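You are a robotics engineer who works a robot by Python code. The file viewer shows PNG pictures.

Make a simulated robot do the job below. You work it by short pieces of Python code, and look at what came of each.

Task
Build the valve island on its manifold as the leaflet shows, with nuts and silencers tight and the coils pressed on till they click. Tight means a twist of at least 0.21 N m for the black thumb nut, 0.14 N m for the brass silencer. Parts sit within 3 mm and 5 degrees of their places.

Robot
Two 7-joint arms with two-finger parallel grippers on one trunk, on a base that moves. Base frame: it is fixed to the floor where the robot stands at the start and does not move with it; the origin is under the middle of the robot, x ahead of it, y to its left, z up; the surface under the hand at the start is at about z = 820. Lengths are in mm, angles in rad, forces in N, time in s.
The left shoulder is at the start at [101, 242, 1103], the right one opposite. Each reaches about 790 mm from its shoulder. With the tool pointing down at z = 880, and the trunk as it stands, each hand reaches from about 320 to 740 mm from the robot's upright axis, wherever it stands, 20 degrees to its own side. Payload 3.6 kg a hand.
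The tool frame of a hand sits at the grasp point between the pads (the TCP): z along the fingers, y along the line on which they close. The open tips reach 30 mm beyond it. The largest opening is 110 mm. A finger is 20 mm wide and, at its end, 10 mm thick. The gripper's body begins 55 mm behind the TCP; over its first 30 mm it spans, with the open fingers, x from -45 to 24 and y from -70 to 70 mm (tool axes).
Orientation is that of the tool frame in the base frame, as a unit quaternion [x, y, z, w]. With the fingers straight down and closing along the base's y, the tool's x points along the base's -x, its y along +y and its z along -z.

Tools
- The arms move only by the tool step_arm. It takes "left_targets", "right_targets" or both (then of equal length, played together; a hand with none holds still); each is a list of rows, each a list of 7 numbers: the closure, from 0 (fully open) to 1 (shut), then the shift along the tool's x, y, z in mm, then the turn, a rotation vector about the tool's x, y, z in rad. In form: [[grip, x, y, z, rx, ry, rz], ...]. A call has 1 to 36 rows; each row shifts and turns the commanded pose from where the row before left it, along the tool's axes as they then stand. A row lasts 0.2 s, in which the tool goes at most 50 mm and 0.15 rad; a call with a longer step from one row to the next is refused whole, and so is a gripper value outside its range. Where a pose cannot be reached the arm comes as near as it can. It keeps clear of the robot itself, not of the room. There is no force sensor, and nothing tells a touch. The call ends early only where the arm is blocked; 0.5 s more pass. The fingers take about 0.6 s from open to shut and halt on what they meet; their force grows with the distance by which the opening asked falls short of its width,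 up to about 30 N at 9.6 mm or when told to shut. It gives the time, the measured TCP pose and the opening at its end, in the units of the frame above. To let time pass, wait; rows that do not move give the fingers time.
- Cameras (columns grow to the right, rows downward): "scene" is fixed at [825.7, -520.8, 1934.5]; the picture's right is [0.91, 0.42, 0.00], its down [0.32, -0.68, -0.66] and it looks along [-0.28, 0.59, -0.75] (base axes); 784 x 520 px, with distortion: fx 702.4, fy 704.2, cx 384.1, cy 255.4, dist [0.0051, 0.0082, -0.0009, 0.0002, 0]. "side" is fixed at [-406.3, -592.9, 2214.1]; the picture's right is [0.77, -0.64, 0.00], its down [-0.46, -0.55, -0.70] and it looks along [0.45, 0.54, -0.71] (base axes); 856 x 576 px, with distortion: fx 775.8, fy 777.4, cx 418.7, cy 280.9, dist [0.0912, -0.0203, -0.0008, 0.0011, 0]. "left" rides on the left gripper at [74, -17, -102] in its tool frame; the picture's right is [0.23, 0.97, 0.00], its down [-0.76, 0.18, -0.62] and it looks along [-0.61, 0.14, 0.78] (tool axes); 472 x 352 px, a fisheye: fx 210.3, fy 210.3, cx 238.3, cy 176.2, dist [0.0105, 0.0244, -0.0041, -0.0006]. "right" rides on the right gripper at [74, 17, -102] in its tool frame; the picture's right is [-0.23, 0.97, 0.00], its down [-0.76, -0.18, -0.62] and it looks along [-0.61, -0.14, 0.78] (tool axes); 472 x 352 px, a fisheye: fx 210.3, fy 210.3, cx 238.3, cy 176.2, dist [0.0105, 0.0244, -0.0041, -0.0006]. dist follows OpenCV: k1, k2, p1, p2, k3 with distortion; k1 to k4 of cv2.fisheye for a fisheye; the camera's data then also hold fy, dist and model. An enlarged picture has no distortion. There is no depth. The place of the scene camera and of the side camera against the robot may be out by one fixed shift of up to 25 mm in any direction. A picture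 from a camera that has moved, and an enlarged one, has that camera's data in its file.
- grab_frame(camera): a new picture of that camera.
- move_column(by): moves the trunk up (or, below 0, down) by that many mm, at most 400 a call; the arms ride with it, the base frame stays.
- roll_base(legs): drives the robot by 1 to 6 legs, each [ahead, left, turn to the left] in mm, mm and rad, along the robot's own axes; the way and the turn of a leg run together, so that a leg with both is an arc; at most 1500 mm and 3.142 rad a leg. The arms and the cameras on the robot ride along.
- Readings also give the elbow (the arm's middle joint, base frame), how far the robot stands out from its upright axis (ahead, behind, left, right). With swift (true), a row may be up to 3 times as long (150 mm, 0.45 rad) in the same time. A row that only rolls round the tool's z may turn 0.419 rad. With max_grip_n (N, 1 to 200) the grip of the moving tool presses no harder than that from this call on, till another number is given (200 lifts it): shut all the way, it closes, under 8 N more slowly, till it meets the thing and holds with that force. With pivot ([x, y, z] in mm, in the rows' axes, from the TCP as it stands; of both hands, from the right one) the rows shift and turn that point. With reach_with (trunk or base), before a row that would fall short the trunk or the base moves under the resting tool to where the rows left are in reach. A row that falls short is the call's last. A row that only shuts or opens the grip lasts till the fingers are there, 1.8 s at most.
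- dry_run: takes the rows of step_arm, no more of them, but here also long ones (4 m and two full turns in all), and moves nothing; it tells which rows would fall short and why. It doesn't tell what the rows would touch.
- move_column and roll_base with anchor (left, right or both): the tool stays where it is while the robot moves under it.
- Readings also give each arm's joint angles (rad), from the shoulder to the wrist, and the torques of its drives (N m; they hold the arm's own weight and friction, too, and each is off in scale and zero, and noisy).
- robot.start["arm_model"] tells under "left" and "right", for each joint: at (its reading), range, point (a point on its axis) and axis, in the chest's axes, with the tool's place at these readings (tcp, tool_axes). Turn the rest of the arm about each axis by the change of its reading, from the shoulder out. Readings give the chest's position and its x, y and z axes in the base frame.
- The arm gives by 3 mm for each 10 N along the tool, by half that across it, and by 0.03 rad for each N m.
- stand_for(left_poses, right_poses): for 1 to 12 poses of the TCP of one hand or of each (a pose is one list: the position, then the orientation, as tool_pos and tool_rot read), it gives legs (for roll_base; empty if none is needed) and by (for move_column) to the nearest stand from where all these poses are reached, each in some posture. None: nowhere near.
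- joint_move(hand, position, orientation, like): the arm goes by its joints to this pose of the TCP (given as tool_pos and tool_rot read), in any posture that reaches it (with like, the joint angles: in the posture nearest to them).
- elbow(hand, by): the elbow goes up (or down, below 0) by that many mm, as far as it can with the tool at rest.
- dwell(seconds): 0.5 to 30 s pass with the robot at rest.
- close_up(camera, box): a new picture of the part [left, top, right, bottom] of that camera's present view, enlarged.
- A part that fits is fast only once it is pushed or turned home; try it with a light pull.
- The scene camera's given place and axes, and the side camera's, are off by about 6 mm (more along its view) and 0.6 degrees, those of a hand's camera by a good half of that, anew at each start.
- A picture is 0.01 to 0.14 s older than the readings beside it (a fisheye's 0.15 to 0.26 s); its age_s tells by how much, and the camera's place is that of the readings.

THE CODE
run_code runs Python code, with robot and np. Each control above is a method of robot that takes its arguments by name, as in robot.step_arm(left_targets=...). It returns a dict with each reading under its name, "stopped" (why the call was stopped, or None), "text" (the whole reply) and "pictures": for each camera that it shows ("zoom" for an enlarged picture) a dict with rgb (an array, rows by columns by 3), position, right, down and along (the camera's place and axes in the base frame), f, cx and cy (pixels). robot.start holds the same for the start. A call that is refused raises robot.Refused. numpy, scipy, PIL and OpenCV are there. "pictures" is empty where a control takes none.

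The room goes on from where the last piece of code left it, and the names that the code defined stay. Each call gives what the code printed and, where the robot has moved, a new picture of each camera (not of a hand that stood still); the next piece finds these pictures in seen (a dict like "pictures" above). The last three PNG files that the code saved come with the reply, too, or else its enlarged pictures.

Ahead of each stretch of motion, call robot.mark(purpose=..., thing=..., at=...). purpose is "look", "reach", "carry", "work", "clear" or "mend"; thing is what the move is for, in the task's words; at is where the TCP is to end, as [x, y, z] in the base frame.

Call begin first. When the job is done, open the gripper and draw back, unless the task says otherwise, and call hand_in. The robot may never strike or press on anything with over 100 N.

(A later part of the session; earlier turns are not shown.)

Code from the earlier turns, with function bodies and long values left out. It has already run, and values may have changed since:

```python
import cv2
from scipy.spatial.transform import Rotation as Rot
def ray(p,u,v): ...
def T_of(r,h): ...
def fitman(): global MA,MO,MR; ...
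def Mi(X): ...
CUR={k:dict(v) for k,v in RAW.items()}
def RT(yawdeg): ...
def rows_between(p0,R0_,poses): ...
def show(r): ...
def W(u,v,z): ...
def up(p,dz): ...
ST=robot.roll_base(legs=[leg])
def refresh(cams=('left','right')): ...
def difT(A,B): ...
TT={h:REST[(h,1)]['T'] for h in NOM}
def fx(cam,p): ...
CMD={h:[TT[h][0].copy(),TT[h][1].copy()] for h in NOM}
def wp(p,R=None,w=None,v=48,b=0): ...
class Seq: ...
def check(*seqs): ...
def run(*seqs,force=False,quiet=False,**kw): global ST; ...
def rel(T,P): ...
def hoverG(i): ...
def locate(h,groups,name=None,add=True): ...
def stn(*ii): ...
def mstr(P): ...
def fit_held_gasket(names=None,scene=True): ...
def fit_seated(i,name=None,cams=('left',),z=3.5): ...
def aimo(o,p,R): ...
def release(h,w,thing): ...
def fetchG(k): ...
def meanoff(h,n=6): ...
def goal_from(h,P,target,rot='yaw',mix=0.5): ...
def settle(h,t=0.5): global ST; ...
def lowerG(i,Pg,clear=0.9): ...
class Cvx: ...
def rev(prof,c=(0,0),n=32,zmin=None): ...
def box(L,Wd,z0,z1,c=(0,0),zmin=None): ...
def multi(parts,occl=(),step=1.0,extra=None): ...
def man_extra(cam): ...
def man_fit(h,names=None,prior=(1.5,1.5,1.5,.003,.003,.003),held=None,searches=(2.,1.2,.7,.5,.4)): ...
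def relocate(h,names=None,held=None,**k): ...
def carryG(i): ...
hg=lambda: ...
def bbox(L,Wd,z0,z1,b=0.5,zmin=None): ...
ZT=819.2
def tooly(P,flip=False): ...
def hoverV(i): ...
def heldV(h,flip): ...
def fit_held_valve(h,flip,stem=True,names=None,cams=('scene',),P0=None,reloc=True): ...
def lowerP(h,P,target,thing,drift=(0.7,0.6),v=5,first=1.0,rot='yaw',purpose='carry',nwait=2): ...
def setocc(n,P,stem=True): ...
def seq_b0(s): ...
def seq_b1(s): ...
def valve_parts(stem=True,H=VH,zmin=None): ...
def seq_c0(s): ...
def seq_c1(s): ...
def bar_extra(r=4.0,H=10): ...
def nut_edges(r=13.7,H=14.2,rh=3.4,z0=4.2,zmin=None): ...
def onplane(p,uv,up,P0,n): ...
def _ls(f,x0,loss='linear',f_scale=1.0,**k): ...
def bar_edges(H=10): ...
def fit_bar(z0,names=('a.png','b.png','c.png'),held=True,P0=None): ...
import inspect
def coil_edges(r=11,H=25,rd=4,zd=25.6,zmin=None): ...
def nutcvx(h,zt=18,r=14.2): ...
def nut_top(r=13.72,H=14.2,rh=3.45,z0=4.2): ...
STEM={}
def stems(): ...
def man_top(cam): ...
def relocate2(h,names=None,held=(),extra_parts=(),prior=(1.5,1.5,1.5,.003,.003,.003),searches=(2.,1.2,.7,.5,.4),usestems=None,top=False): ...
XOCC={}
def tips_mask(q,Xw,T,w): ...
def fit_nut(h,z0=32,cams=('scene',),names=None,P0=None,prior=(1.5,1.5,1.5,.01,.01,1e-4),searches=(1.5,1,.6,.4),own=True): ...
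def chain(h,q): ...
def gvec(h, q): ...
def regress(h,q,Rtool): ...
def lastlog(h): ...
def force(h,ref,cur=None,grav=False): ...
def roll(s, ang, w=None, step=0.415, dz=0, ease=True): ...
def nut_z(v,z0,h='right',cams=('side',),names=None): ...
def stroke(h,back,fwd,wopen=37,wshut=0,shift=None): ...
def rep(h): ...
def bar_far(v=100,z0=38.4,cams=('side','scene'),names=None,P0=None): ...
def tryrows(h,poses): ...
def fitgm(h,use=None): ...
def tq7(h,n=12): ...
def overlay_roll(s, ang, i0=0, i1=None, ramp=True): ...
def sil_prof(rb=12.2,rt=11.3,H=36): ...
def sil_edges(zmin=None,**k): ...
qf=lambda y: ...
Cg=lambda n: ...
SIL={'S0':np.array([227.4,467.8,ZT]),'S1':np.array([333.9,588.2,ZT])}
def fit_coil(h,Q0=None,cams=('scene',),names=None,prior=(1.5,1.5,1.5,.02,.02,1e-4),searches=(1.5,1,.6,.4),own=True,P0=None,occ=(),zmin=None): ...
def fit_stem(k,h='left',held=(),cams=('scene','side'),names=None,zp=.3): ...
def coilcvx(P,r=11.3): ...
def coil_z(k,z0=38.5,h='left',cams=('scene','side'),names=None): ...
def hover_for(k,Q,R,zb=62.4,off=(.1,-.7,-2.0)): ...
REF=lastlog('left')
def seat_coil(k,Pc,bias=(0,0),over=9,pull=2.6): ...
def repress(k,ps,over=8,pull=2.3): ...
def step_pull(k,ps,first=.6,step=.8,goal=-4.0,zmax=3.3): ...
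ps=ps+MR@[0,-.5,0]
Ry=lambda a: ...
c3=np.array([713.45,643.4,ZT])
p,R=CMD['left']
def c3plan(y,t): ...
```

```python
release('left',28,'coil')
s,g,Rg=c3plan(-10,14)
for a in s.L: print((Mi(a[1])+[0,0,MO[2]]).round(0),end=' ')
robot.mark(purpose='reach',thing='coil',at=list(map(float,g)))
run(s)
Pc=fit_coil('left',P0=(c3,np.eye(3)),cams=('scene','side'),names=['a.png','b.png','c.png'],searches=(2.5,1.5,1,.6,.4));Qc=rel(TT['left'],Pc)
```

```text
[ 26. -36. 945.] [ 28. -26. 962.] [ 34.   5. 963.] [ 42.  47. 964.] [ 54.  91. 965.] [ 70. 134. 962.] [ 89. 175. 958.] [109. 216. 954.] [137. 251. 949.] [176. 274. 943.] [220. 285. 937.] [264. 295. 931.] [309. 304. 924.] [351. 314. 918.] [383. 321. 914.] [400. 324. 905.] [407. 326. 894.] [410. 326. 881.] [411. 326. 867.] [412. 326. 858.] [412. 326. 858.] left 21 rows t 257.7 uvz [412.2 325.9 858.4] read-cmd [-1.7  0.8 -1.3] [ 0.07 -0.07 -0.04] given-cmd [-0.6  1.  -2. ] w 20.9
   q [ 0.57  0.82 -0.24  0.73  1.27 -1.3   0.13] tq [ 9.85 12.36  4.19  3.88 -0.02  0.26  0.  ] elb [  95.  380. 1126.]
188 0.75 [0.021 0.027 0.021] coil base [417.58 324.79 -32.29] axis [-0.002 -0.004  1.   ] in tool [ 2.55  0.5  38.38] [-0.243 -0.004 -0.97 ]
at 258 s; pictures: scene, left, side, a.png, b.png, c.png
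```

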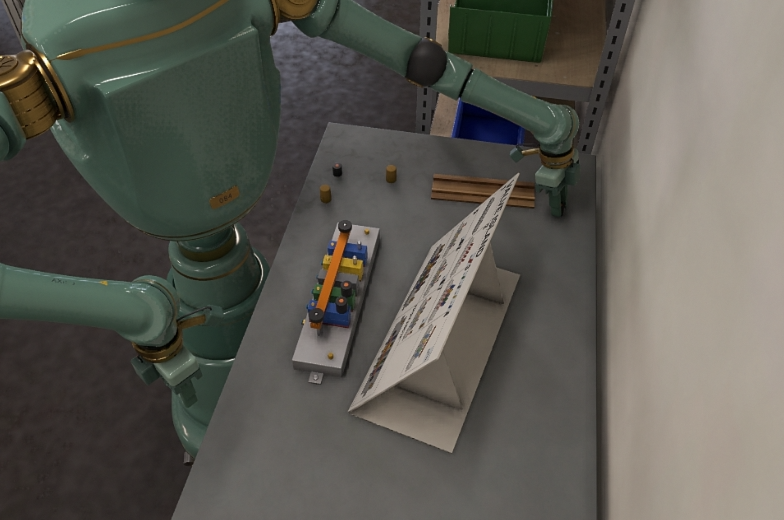

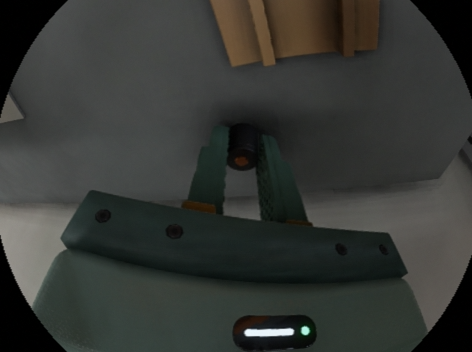

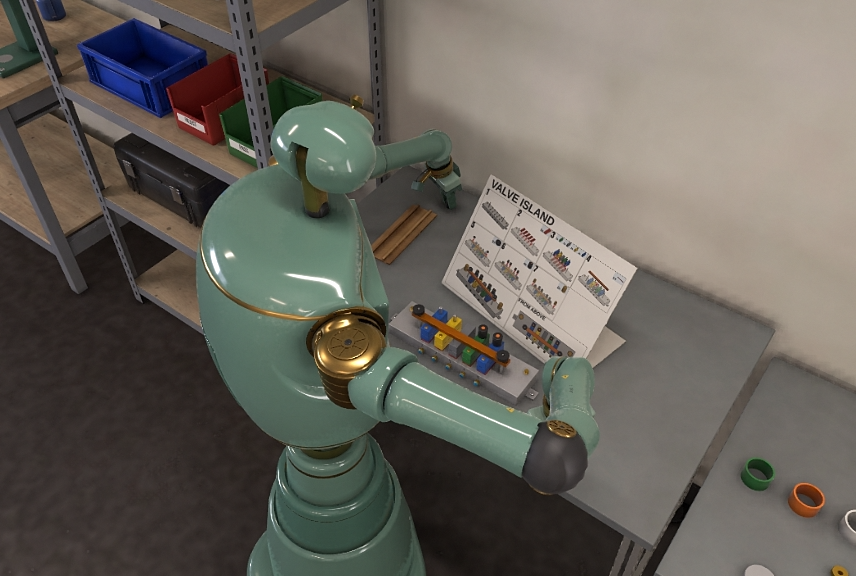

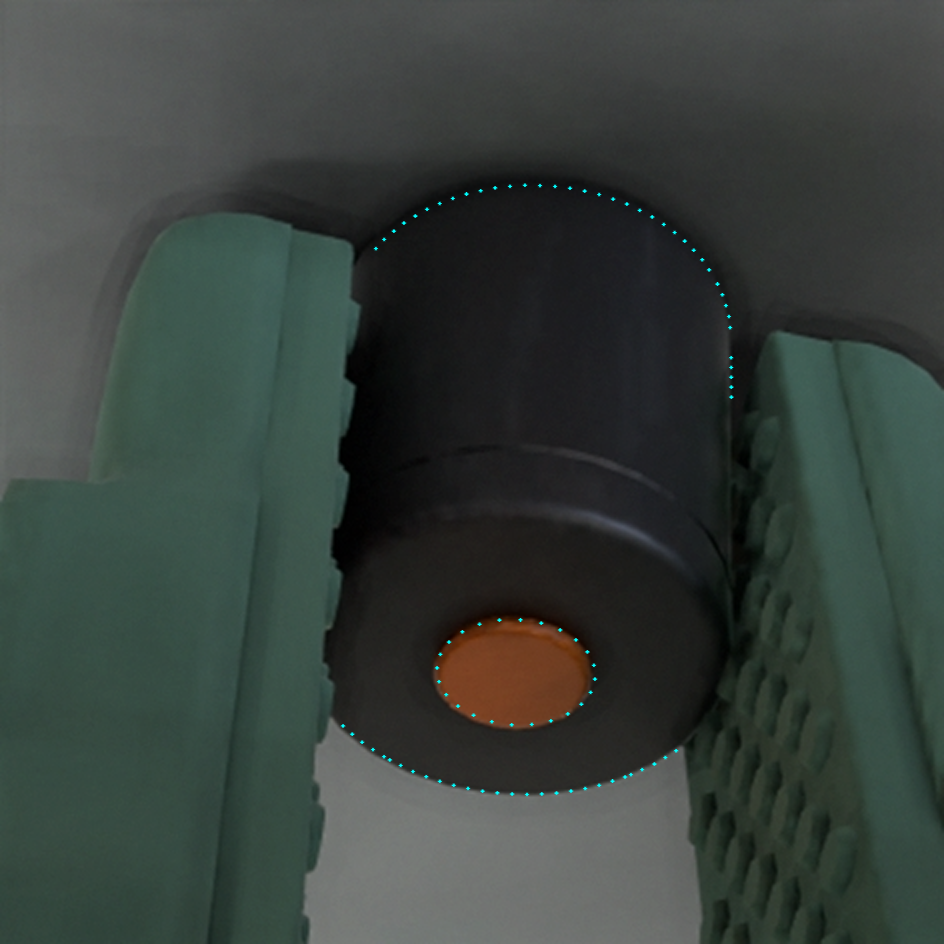

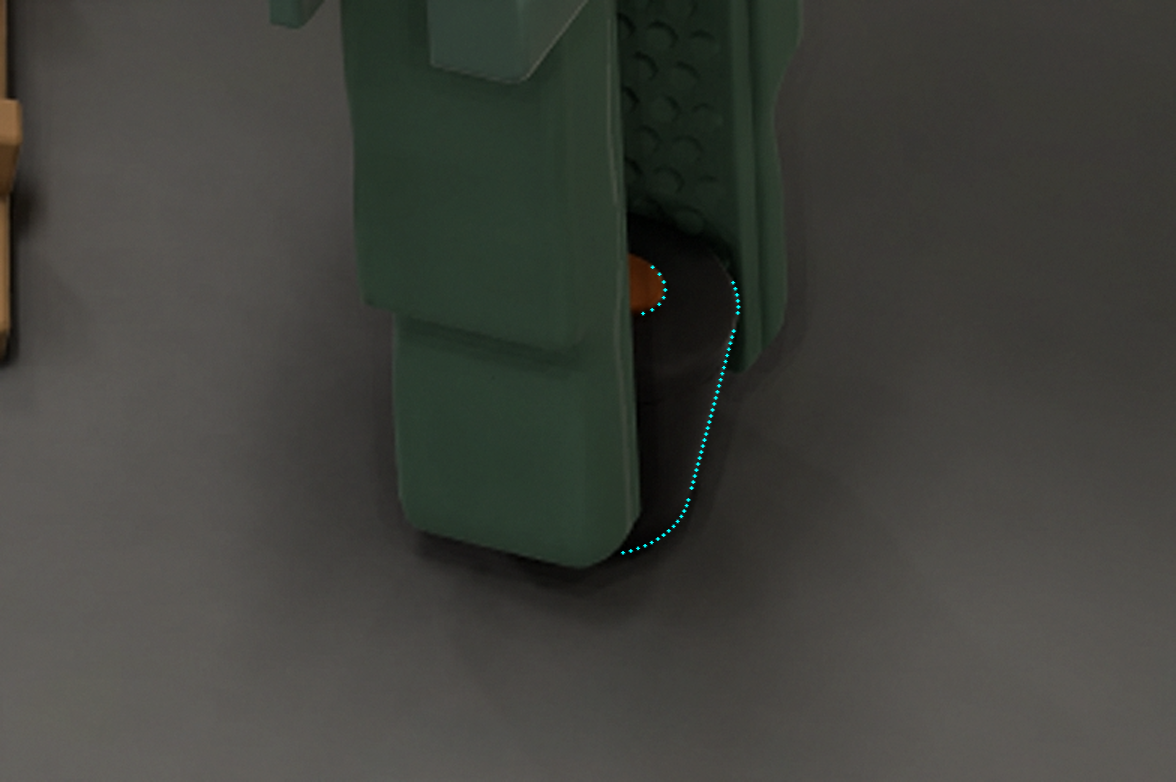

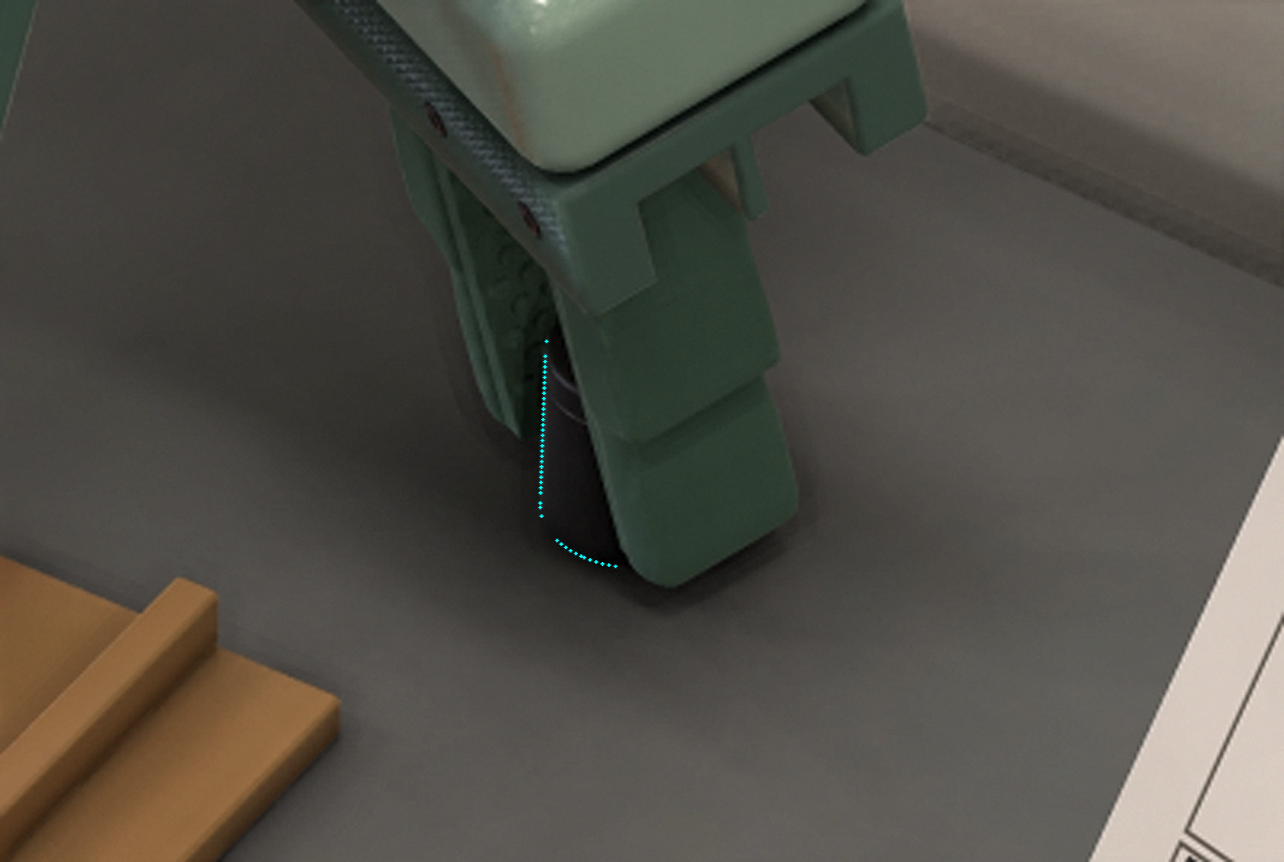

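```python
p,R=CMD['left'];Rp=RT(-76.34)@Ry(-np.radians(14));hv=hover_for(37.4,Qc,Rp,off=(.3,-1.2,-2.0));print(Mi(hv))
Rmid=lambda y:RT(y)@Ry(-np.radians(14))
s=Seq('left').go(wp(up(p,48)-MR@[4,0,0],R,v=28,b=24),wp(W(150,265,945),Rmid(-50),b=70),wp(W(75,125,964),Rmid(-72),v=40,b=45),wp(up(hv,10),Rp,v=24,b=8),wp(hv,Rp,v=5),v0=6,v1=3).wait(1)
for a in s.L: print((Mi(a[1])+[0,0,MO[2]]).round(0),end=' ')
robot.mark(purpose='carry',thing='coil',at=list(map(float,hv)))
run(s);REF=lastlog('left')
Pc=fit_coil('left',Qc,cams=('scene','side'),own=False,names=['a.png','b.png'],prior=(1.5,1.5,1.5,.015,.015,1e-4),searches=(2.5,1.5,1,.6,.4));print(STEM[37.4])
```

```text
[ 24.1514104   45.61144249 102.25976071]
[411. 326. 870.] [408. 325. 894.] [385. 320. 910.] [344. 311. 916.] [300. 300. 923.] [255. 290. 929.] [211. 279. 936.] [169. 261. 943.] [140. 236. 948.] [118. 205. 953.] [100. 171. 958.] [ 82. 140. 961.] [ 70. 118. 963.] [ 58.  98. 964.] [ 45.  79. 964.] [ 33.  59. 964.] [ 26.  48. 962.] [ 24.  46. 958.] [ 24.  46. 954.] [ 24.  46. 954.] left 20 rows t 261.9 uvz [ 24.2  45.6 953.5] read-cmd [ 0.6 -1.2 -1.8] [-0.01  0.14  0.16] given-cmd [ 0.7  0.5 -2. ] w 20.9
   q [ 0.34  0.67 -0.74  2.26  1.39 -2.05  0.8 ] tq [ 6.49  3.83  5.05  4.31 -0.12  0.24 -0.05] elb [  36.  371. 1063.]
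155 0.83 [0.037 0.027 0.029] coil base [23.6  38.77 63.56] axis [0.001 0.007 1.   ] in tool [ 2.99 -0.94 37.2 ] [-0.234 -0.001 -0.972]
[24.95 37.6 ]
at 262 s; pictures: scene, left, side, a.png, b.png
```

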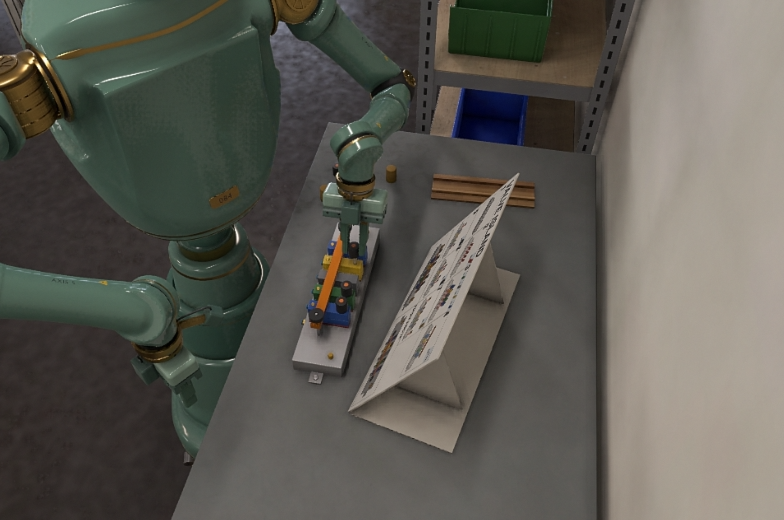

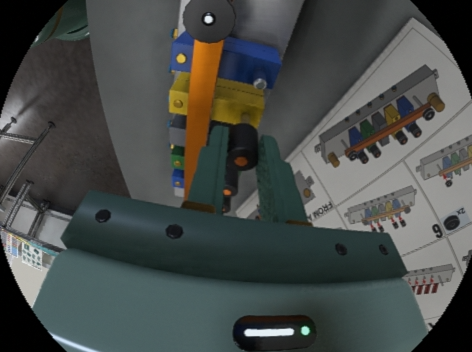

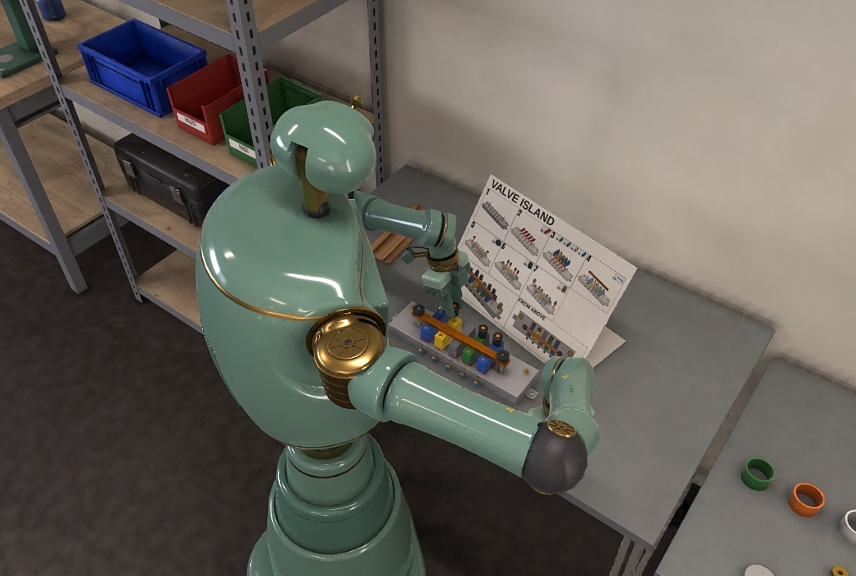

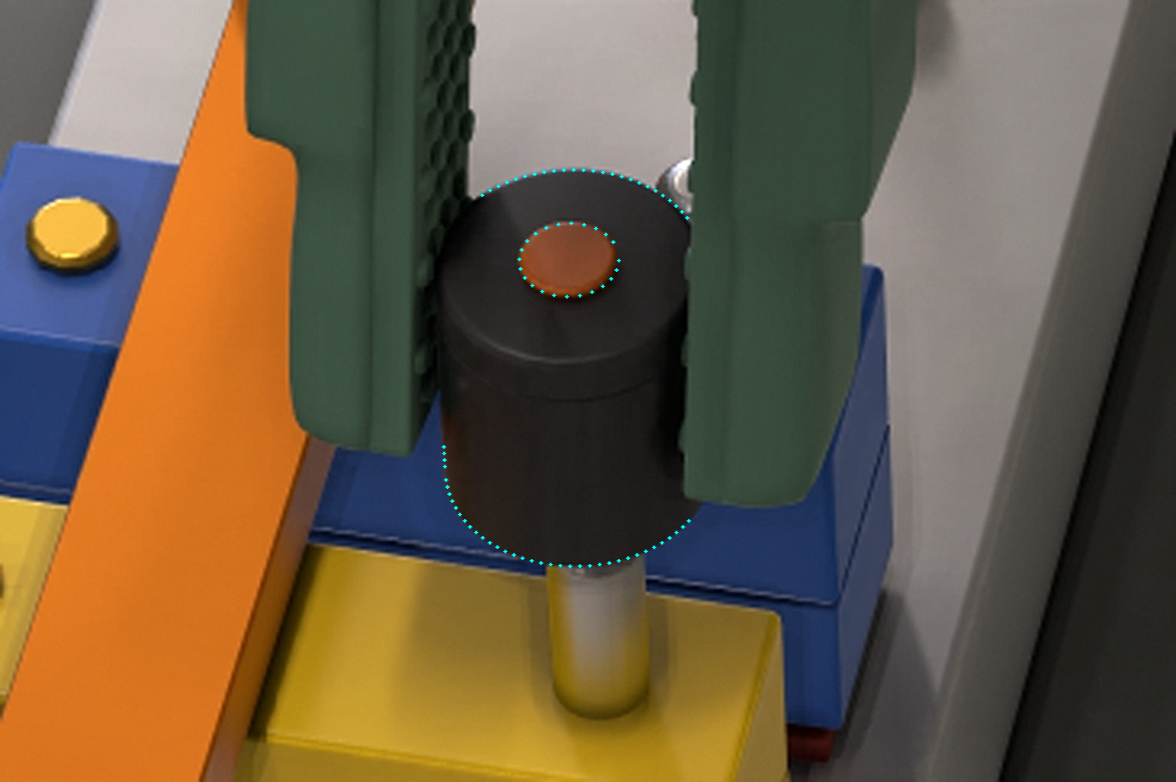

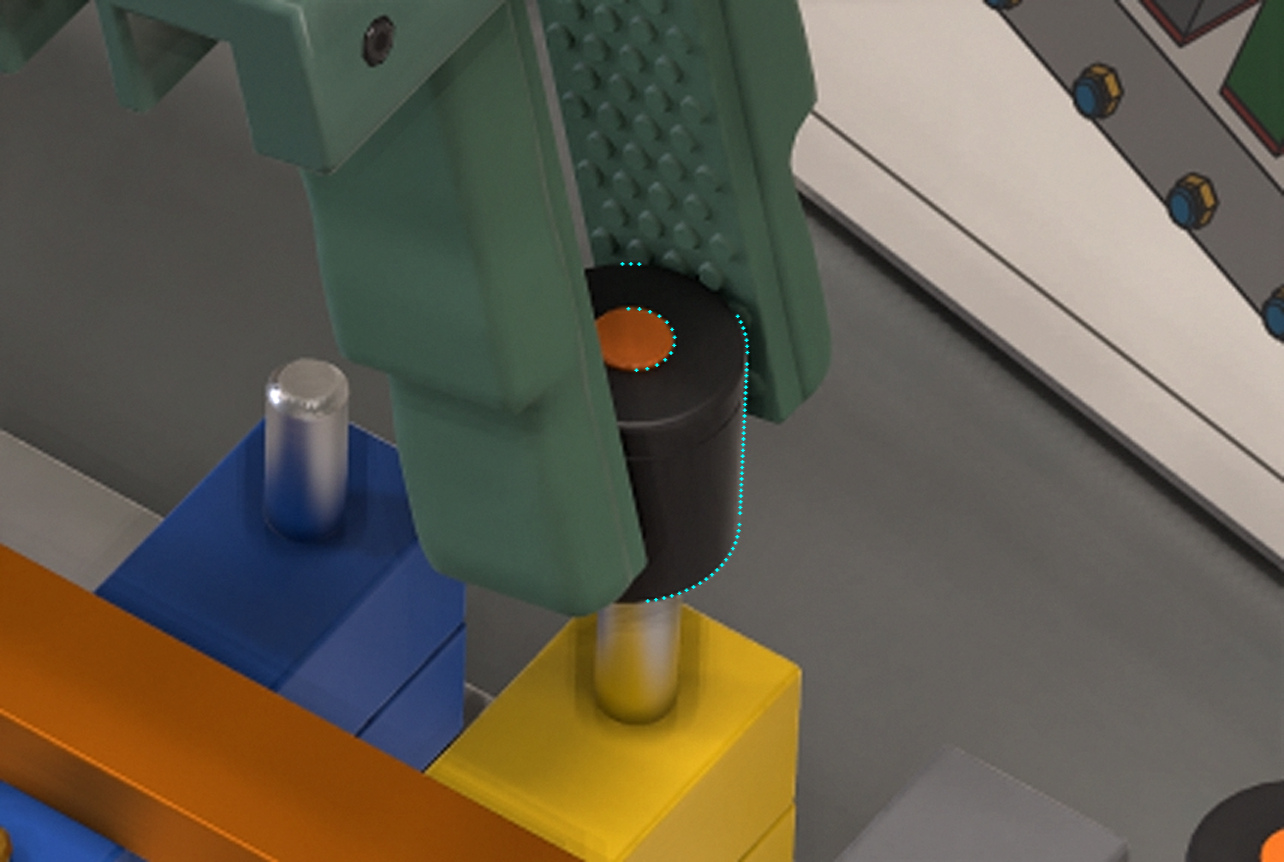

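```python
def press_pull(k,ps,over=5.5,pull=2.7,lift=False):
    R=CMD['left'][1];s=Seq('left')
    robot.mark(purpose='work',thing='coil',at=list(map(float,up(ps,-over))))
    if lift: s.go(wp(up(ps,22.5),R,v=9),v0=6,v1=4)
    run(s.go(wp(up(ps,2),R,v=6),wp(up(ps,-over),R,v=3),v0=4,v1=2.5).wait(1));f=force('left',REF);z1=coil_z(k)
    if z1>40: print('not down');return None
    run(Seq('left').go(wp(up(ps,pull),R,v=3.5),v0=3.5,v1=1.2).wait(1));f=force('left',REF);z2=coil_z(k,z0=39.8,names=['a.png','b.png'])
    print('pressed z',round(z1,2),'pulled z',round(z2,2),'F',round(f[2],1));return z2<39.7
def seat_coil(k,Pc,bias=(0,0)):
    p,R=CMD['left'];c=Mi(Pc[0]);p1=p+MR@np.r_[STEM[k]-c[:2]+bias,0];zseat=p[2]-(c[2]-38.8);ps=np.r_[p1[:2],zseat]
    robot.mark(purpose='carry',thing='coil',at=list(map(float,ps)))
    run(Seq('left').go(wp(up(p1,-2),R,v=3,b=1),wp(up(p1,-(c[2]-53.3)),R,v=4),v0=3,v1=4));f=force('left',REF)
    if f[2]>4: print('load on entry');return ps,None
    return ps,press_pull(k,ps)
ps,ok=seat_coil(37.4,Pc,bias=(-.1,-.1));print(ok)
```

```text
left 3 rows t 262.7 uvz [ 25.4  44.3 943.3] read-cmd [-0.  -0.  -0.1] [-0.01  0.14  0.16] given-cmd [-0.  -0.  -0.8] w 20.9
   q [ 0.32  0.66 -0.74  2.24  1.35 -2.01  0.76] tq [ 6.66  3.04  4.72  4.44 -0.03  0.1   0.05] elb [  26.  372. 1060.]
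force on tool uvz [ 1.3  1.  -0.7] moment [-0.34  0.17 -0.11] dtq [ 0.17 -0.79 -0.33  0.13  0.09 -0.14  0.1 ]
left 6 rows t 264.0 uvz [ 25.4  44.3 923.3] read-cmd [-0.2 -0.6  4.9] [-0.08  0.06  0.24] given-cmd [ 1.  -0.5  3.7] w 20.9
   q [ 0.28  0.64 -0.72  2.2   1.29 -1.97  0.69] tq [ 2.88  3.94  1.81  0.78 -0.23  0.11 -0.08] elb [  19.  373. 1052.]
force on tool uvz [ 1.1  3.6 15.8] moment [-0.04  0.28 -0.03] dtq [-3.61  0.11 -3.24 -3.53 -0.11 -0.13 -0.03]
157 0.69 [0.026 0.027 0.032] coil base [24.83 37.32 38.85] axis [0.002 0.008 1.   ] in tool [ 2.92 -0.61 38.08] [-0.235  0.001 -0.972]
left 4 rows t 264.9 uvz [ 25.4  44.3 931.5] read-cmd [-0.1 -0.7 -3.2] [0.08 0.08 0.24] given-cmd [-0.2 -0.1 -4.4] w 20.9
   q [ 0.28  0.64 -0.72  2.21  1.29 -1.98  0.7 ] tq [ 9.62  2.19  6.36  5.94 -0.2   0.33 -0.02] elb [  23.  372. 1053.]
force on tool uvz [-0.5  3.4 -7.1] moment [-0.48  0.04 -0.  ] dtq [ 3.13 -1.64  1.31  1.63 -0.08  0.09  0.03]
159 0.64 [0.025 0.027 0.032] coil base [24.85 37.3  38.78] axis [0.005 0.006 1.   ] in tool [ 2.67 -0.27 38.29] [-0.235  0.004 -0.972]
pressed z 38.85 pulled z 38.78 F -7.1
True
at 265 s; pictures: scene, left, side, a.png, b.png
```

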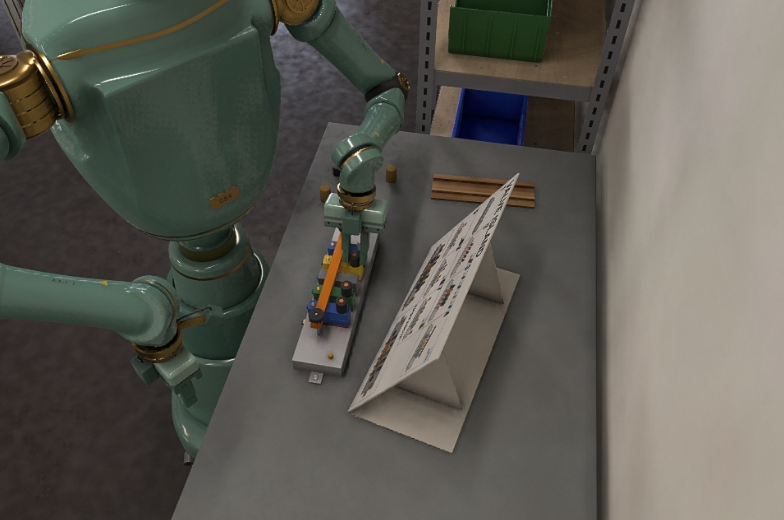

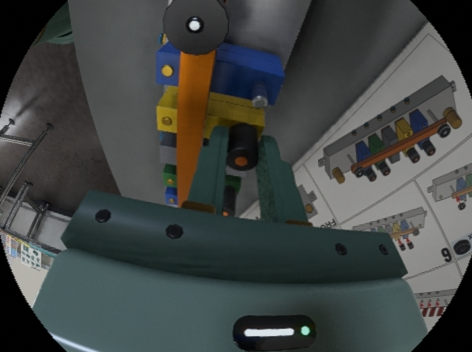

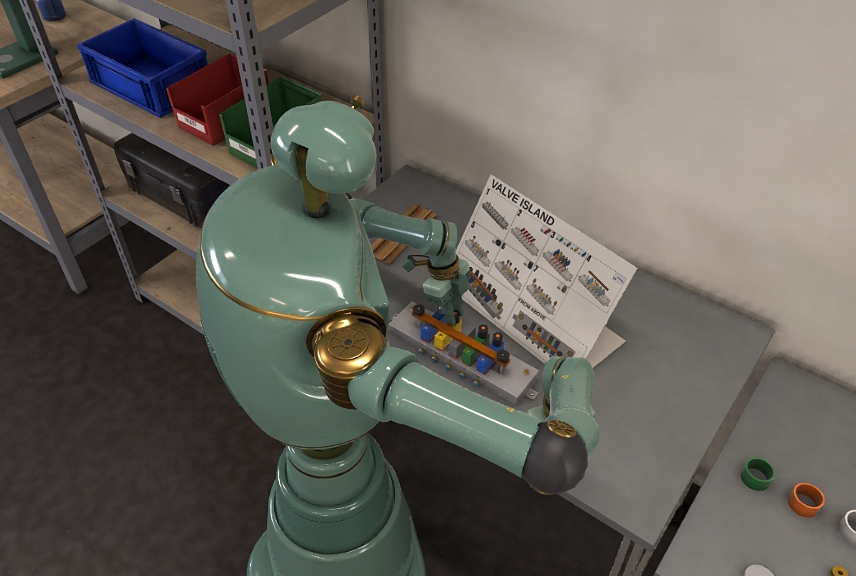

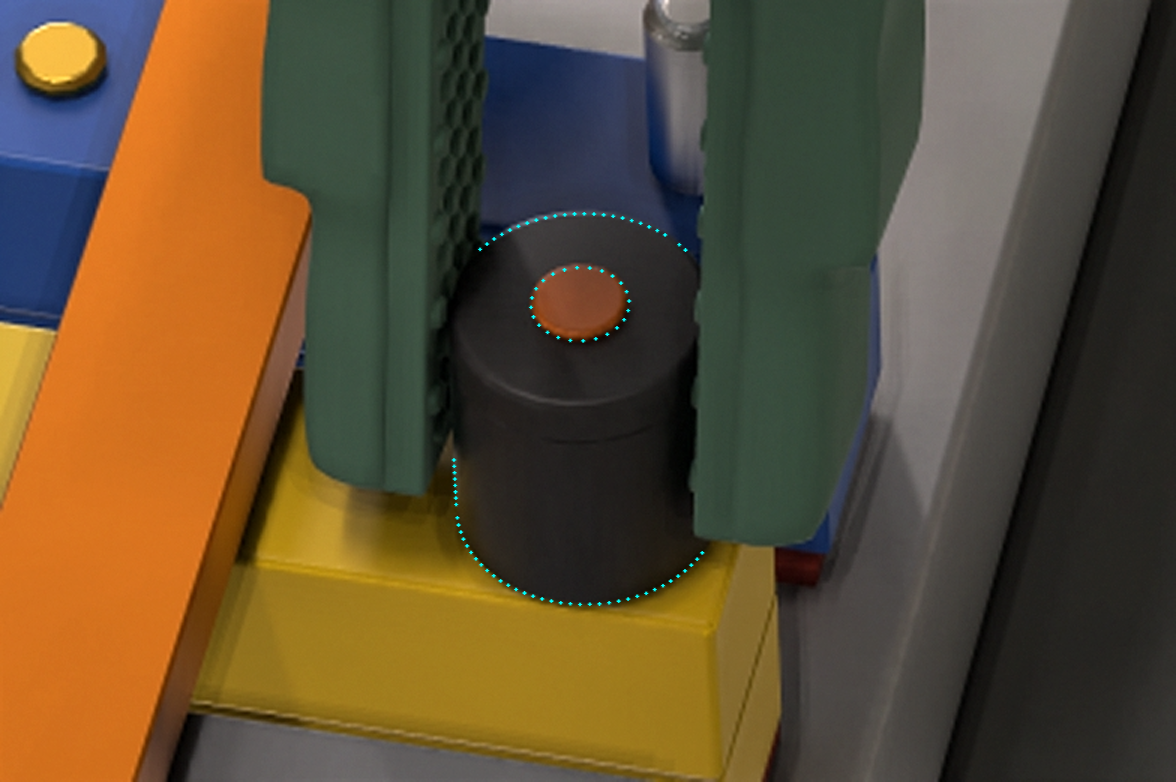

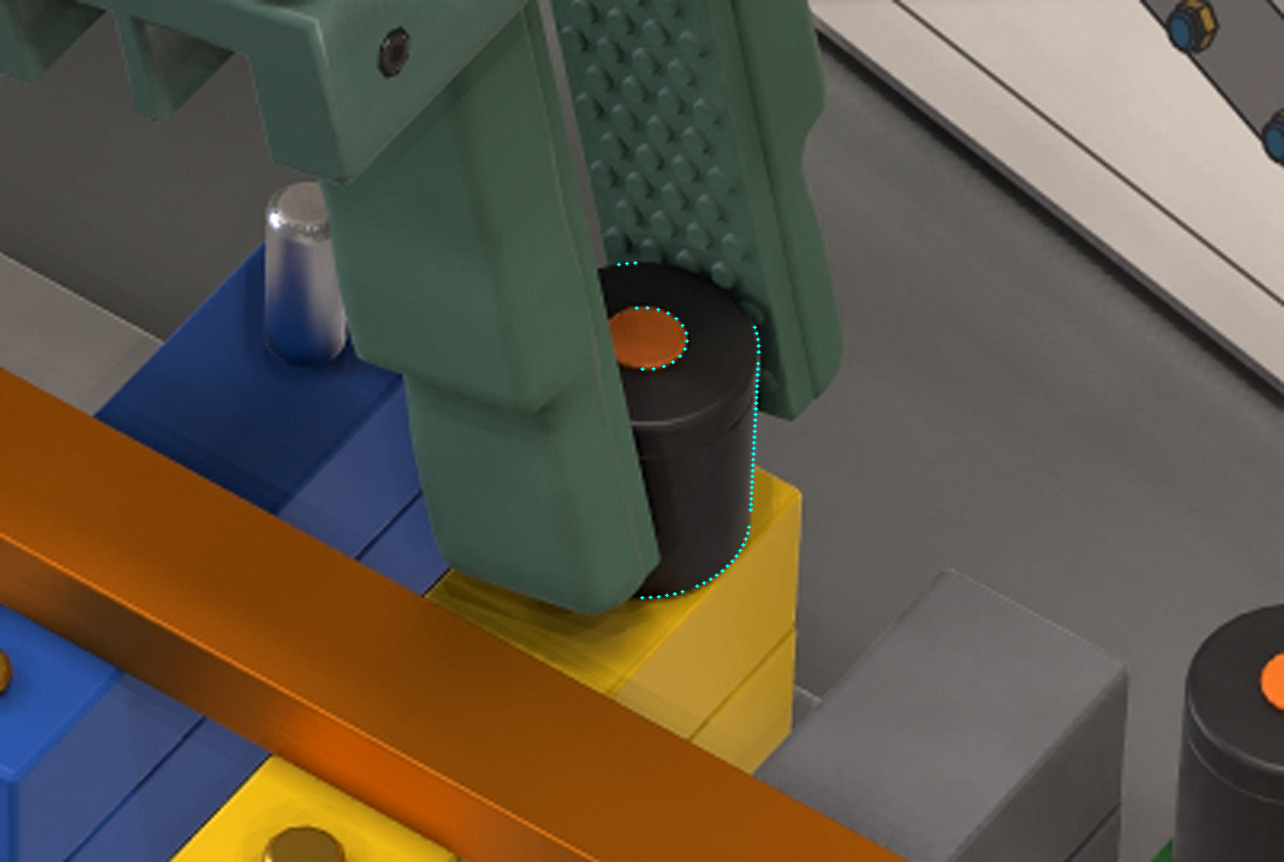

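```python
XOCC['coil2']=rev([(11.2,38),(11.2,64.3)],c=STEM[37.4])
c0=np.array([211.8,555.2,ZT]);p,R=CMD['left']
def vtry(dz,poses):
    ps_=[(0,np.array(a,float)-[0,0,dz],RT(b) if np.isscalar(b) else b) for a,b in poses]
    rows=rows_between(*CMD['left'],[(0,up(p,30),R)]+ps_);r=robot.dry_run(left_targets=rows);return r['text'][:200]
C0g=up(c0,39.2);S0g=up(SIL['S0'],35.5);S1g=up(SIL['S1'],35.5)
for dz in(50,75,100):
    print(dz,'C0',vtry(dz,[(W(30,200,965),-76),(W(-40,310,930),-76),(up(C0g,42),-76),(C0g,-76),(up(C0g,42),-76),(W(-20,300,930),-76),(W(25,150,965),-76),(W(25,77,952),-76),(W(25,77,922),-76)]))
    print(dz,'S0',vtry(dz,[(W(25,150,965),-76),(W(-60,240,925),-76),(up(S0g,45),-76),(S0g,-76),(up(S0g,45),-76),(W(-20,200,925),-76),(W(22,156,900),-76),(W(22,156,884),-76)]))
    print(dz,'S1',vtry(dz,[(W(25,200,945),-76),(up(S1g,45),-76),(S1g,-76),(up(S1g,45),-76),(W(70,150,930),-76),(W(70,-100,930),-76),(W(22,-156,900),-76),(W(22,-156,884),-76)]))
    for v in(156,-156):
        print(dz,'roll',v,vtry(dz,[(W(40,v*.8,965),-76),(W(22,v,884),-76),(W(22,v,884),0),(W(22,v,884),-90),(W(22,v,884),-180),(W(22,v,884),-260),(W(22,v,884),-300)]))
```

```text
50 C0 every row is in reach
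50 S0 every row is in reach
50 S1 every row is in reach
50 roll 156 every row is in reach
50 roll -156 left hand would fall short: row 8 (row 8: joint 7 at its end (1 is at the shoulder); short by 0.0 mm and 0.279 rad; another posture of the arm reaches the last pose; with reach_with the robot looks fo
75 C0 every row is in reach
75 S0 every row is in reach
75 S1 every row is in reach
75 roll 156 every row is in reach
75 roll -156 left hand would fall short: row 8 (row 8: joint 7 at its end (1 is at the shoulder); short by 1.0 mm and 0.349 rad; another posture of the arm reaches the last pose; with reach_with the robot looks fo
100 C0 every row is in reach
100 S0 every row is in reach
100 S1 every row is in reach
100 roll 156 every row is in reach
100 roll -156 left hand would fall short: row 8 (row 8: joint 7 at its end (1 is at the shoulder); short by 1.0 mm and 0.436 rad; another posture of the arm reaches the last pose; with reach_with the robot looks fo
at 265 s; pictures: scene, side
```

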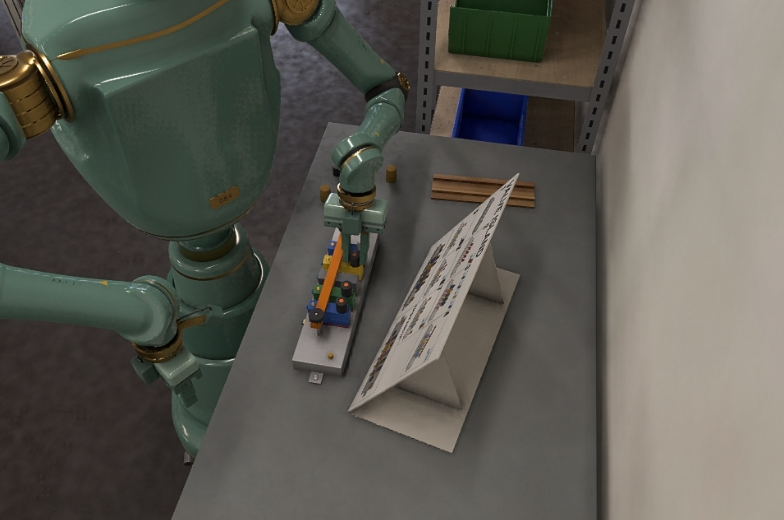

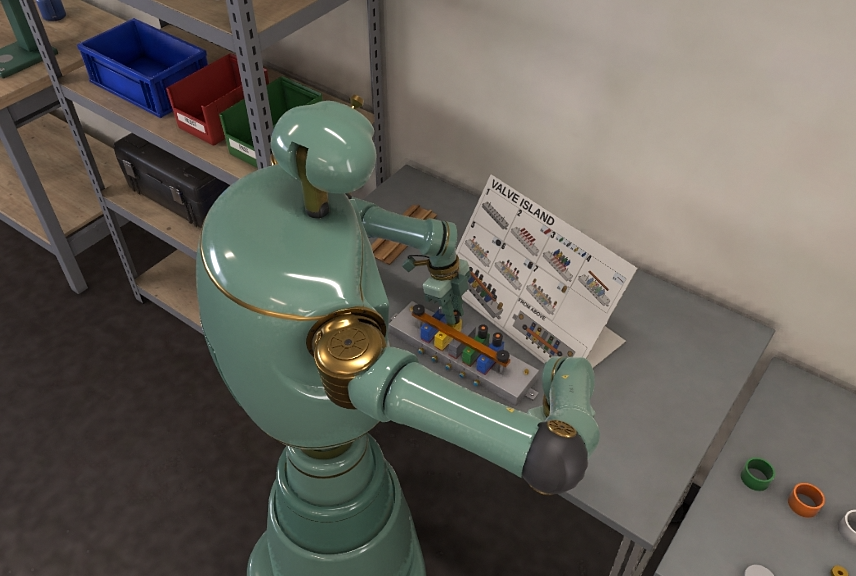

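```python
refresh(['scene','side'])
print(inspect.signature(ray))
def onv(cam,uv,v):
    c=fx(cam,CUR[cam]);o=np.array(c['position']);x=cv2.undistortPoints(np.array([[uv]],float),np.array([[c['f'],0,c['cx']],[0,c.get('fy',c['f']),c['cy']],[0,0,1]]),np.array(c.get('dist',np.zeros(5)),float))[0,0]
    d=x[0]*np.array(c['right'])+x[1]*np.array(c['down'])+np.array(c['along']);om=Mi(o);dm=d@MR;t=(v-om[1])/dm[1];return (om+t*dm+[0,0,MO[2]]).round(0)
for v in(630,660):
    print(v,[onv('scene',u,v) for u in((420,10),(419,120))],[onv('side',u,v) for u in((238,10),(262,150))])
```

```text
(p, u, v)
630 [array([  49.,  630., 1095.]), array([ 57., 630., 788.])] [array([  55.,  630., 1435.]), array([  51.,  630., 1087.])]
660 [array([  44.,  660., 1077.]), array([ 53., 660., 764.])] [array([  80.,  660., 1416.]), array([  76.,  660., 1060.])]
at 265 s; pictures: none, as the robot has not moved
```

```python
release('left',29,'coil')
robot.mark(purpose='clear',thing='coil',at=list(map(float,up(CMD['left'][0],70))))
before={h:T_of(ST,h) for h in('left','right')}
ST=robot.move_column(by=70);show(ST)
for h in('left','right'):
    print(h,difT(T_of(ST,h),before[h]).round(3))
print(ST['text'][:400])
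```

```text
t 267.1 stopped None
left pos [ 398.3  279.5 1001. ] uv [24.7 44.6] ypr [-76.09 -13.9   -0.06] w 29.2 q [ 0.55  0.8  -1.06  2.17  1.3  -1.72  0.77] elb [  74.  376. 1177.]
right pos [ 290.  -123.9 1045.1] uv [-175.8 -321.8] ypr [-109.95   -0.07    0.09] w 43.9 q [ 1.51  0.92 -1.92  1.93 -2.19  1.42 -0.99] elb [-432. -399. 1345.]
base [32.5, 271.0, -0.425] chest [46.2, 265.7, 1374.5] [ 0.909 -0.415 -0.032]
left [-1.   0.3 70.4  0.   0.   0. ]
right [ 0.     0.8   72.1   -0.009 -0.001  0.007]
time: 267.1
left_tool_pos: [398.3, 279.5, 1001.0]
left_tool_rot: [0.612, 0.782, -0.075, 0.095]
left_grip_width: 29.2
left_joint angles: [0.55, 0.798, -1.059, 2.171, 1.3, -1.719, 0.773]
left_joint torques: [8.43, 4.25, 5.88, 4.34, -0.02, 0.07, 0.06]
left_elbow: [367.6, 612.7, 1177.1]
right_tool_pos: [290.0, -123.9, 1045.1]
right_tool_rot: [0.819, 0.574, 0.0, 0.001]
right_grip_width: 43.9
right_join
at 267 s; pictures: scene, right, left, side
```

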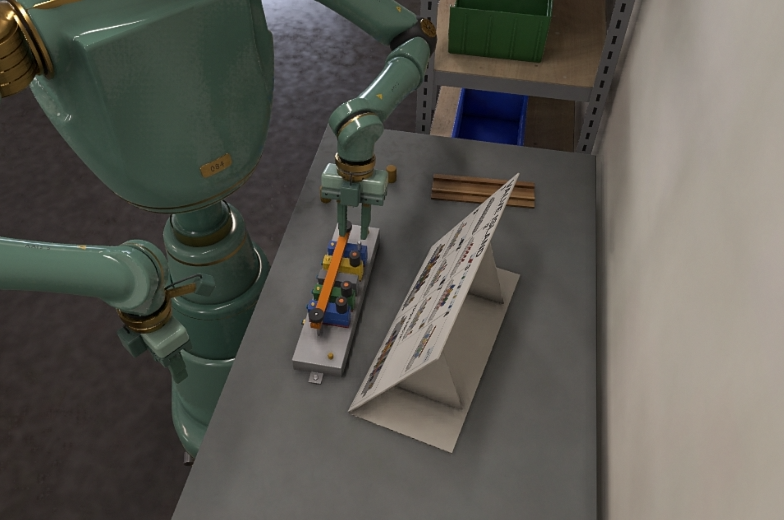

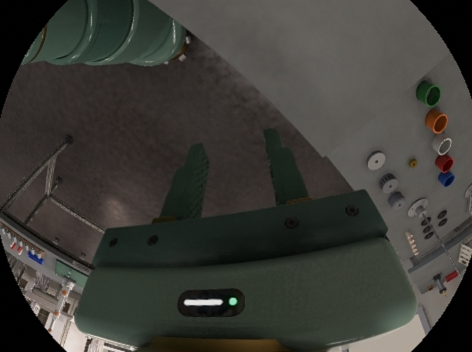

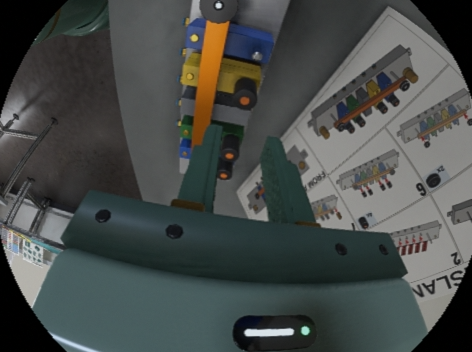

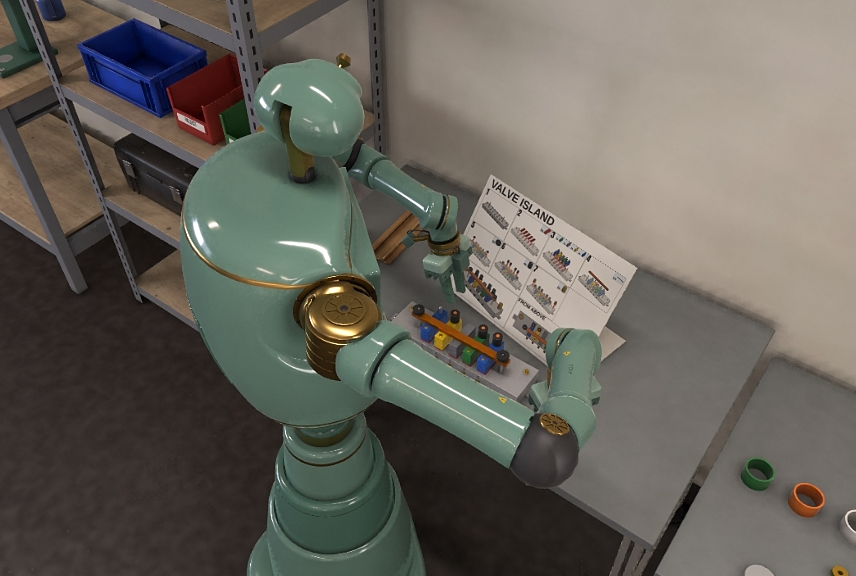

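```python
for h in('left','right'):
    CMD[h]=[up(CMD[h][0],70),CMD[h][1]];TT[h]=T_of(ST,h)
R0_=RT(-76.34);g=up(c0,39.2)+MR@[.5,.5,0]
s=Seq('left').go(wp(W(20,180,972),RT(-76.34)@Ry(-.1),w=36,b=50),wp(W(-45,310,925),R0_,w=38,b=40),wp(up(g,44),R0_,w=38,v=30,b=20),wp(g,R0_,v=13),v0=12,v1=4).grip(0)
for a in s.L: print((Mi(a[1])+[0,0,MO[2]]).round(0),end=' ')
robot.mark(purpose='reach',thing='coil',at=list(map(float,g)))
run(s)
Pc=fit_coil('left',P0=(c0,np.eye(3)),cams=('scene',),names=['a.png','b.png'],searches=(2.5,1.5,1,.6,.4));Qc=rel(TT['left'],Pc)
```

```text
[ 25.  61. 998.] [ 24.  91. 991.] [ 22. 132. 982.] [ 16. 176. 972.] [  2. 217. 959.] [-18. 256. 945.] [-36. 291. 932.] [-53. 316. 922.] [-70. 336. 912.] [-85. 351. 903.] [-90. 356. 892.] [-91. 357. 880.] [-91. 357. 868.] [-91. 357. 858.] [-91. 357. 858.] left 15 rows t 270.8 uvz [-90.9 357.  858.4] read-cmd [ 0.6 -1.8 -1.3] [-0.23 -0.11  0.31] given-cmd [ 1.8 -1.7 -1.5] w 21.1
   q [-0.18  1.26 -1.29  2.14  0.35 -1.02  0.81] tq [-0.12  9.3   0.6   4.   -0.03  0.03 -0.02] elb [   9.  529. 1255.]
180 0.74 [0.025 0.022 0.018] coil base [-90.24 356.8  -31.93] axis [-0.003 -0.002  1.   ] in tool [ 1.88  0.08 37.68] [-0.006 -0.002 -1.   ]
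at 271 s; pictures: scene, left, side, a.png, b.png
```

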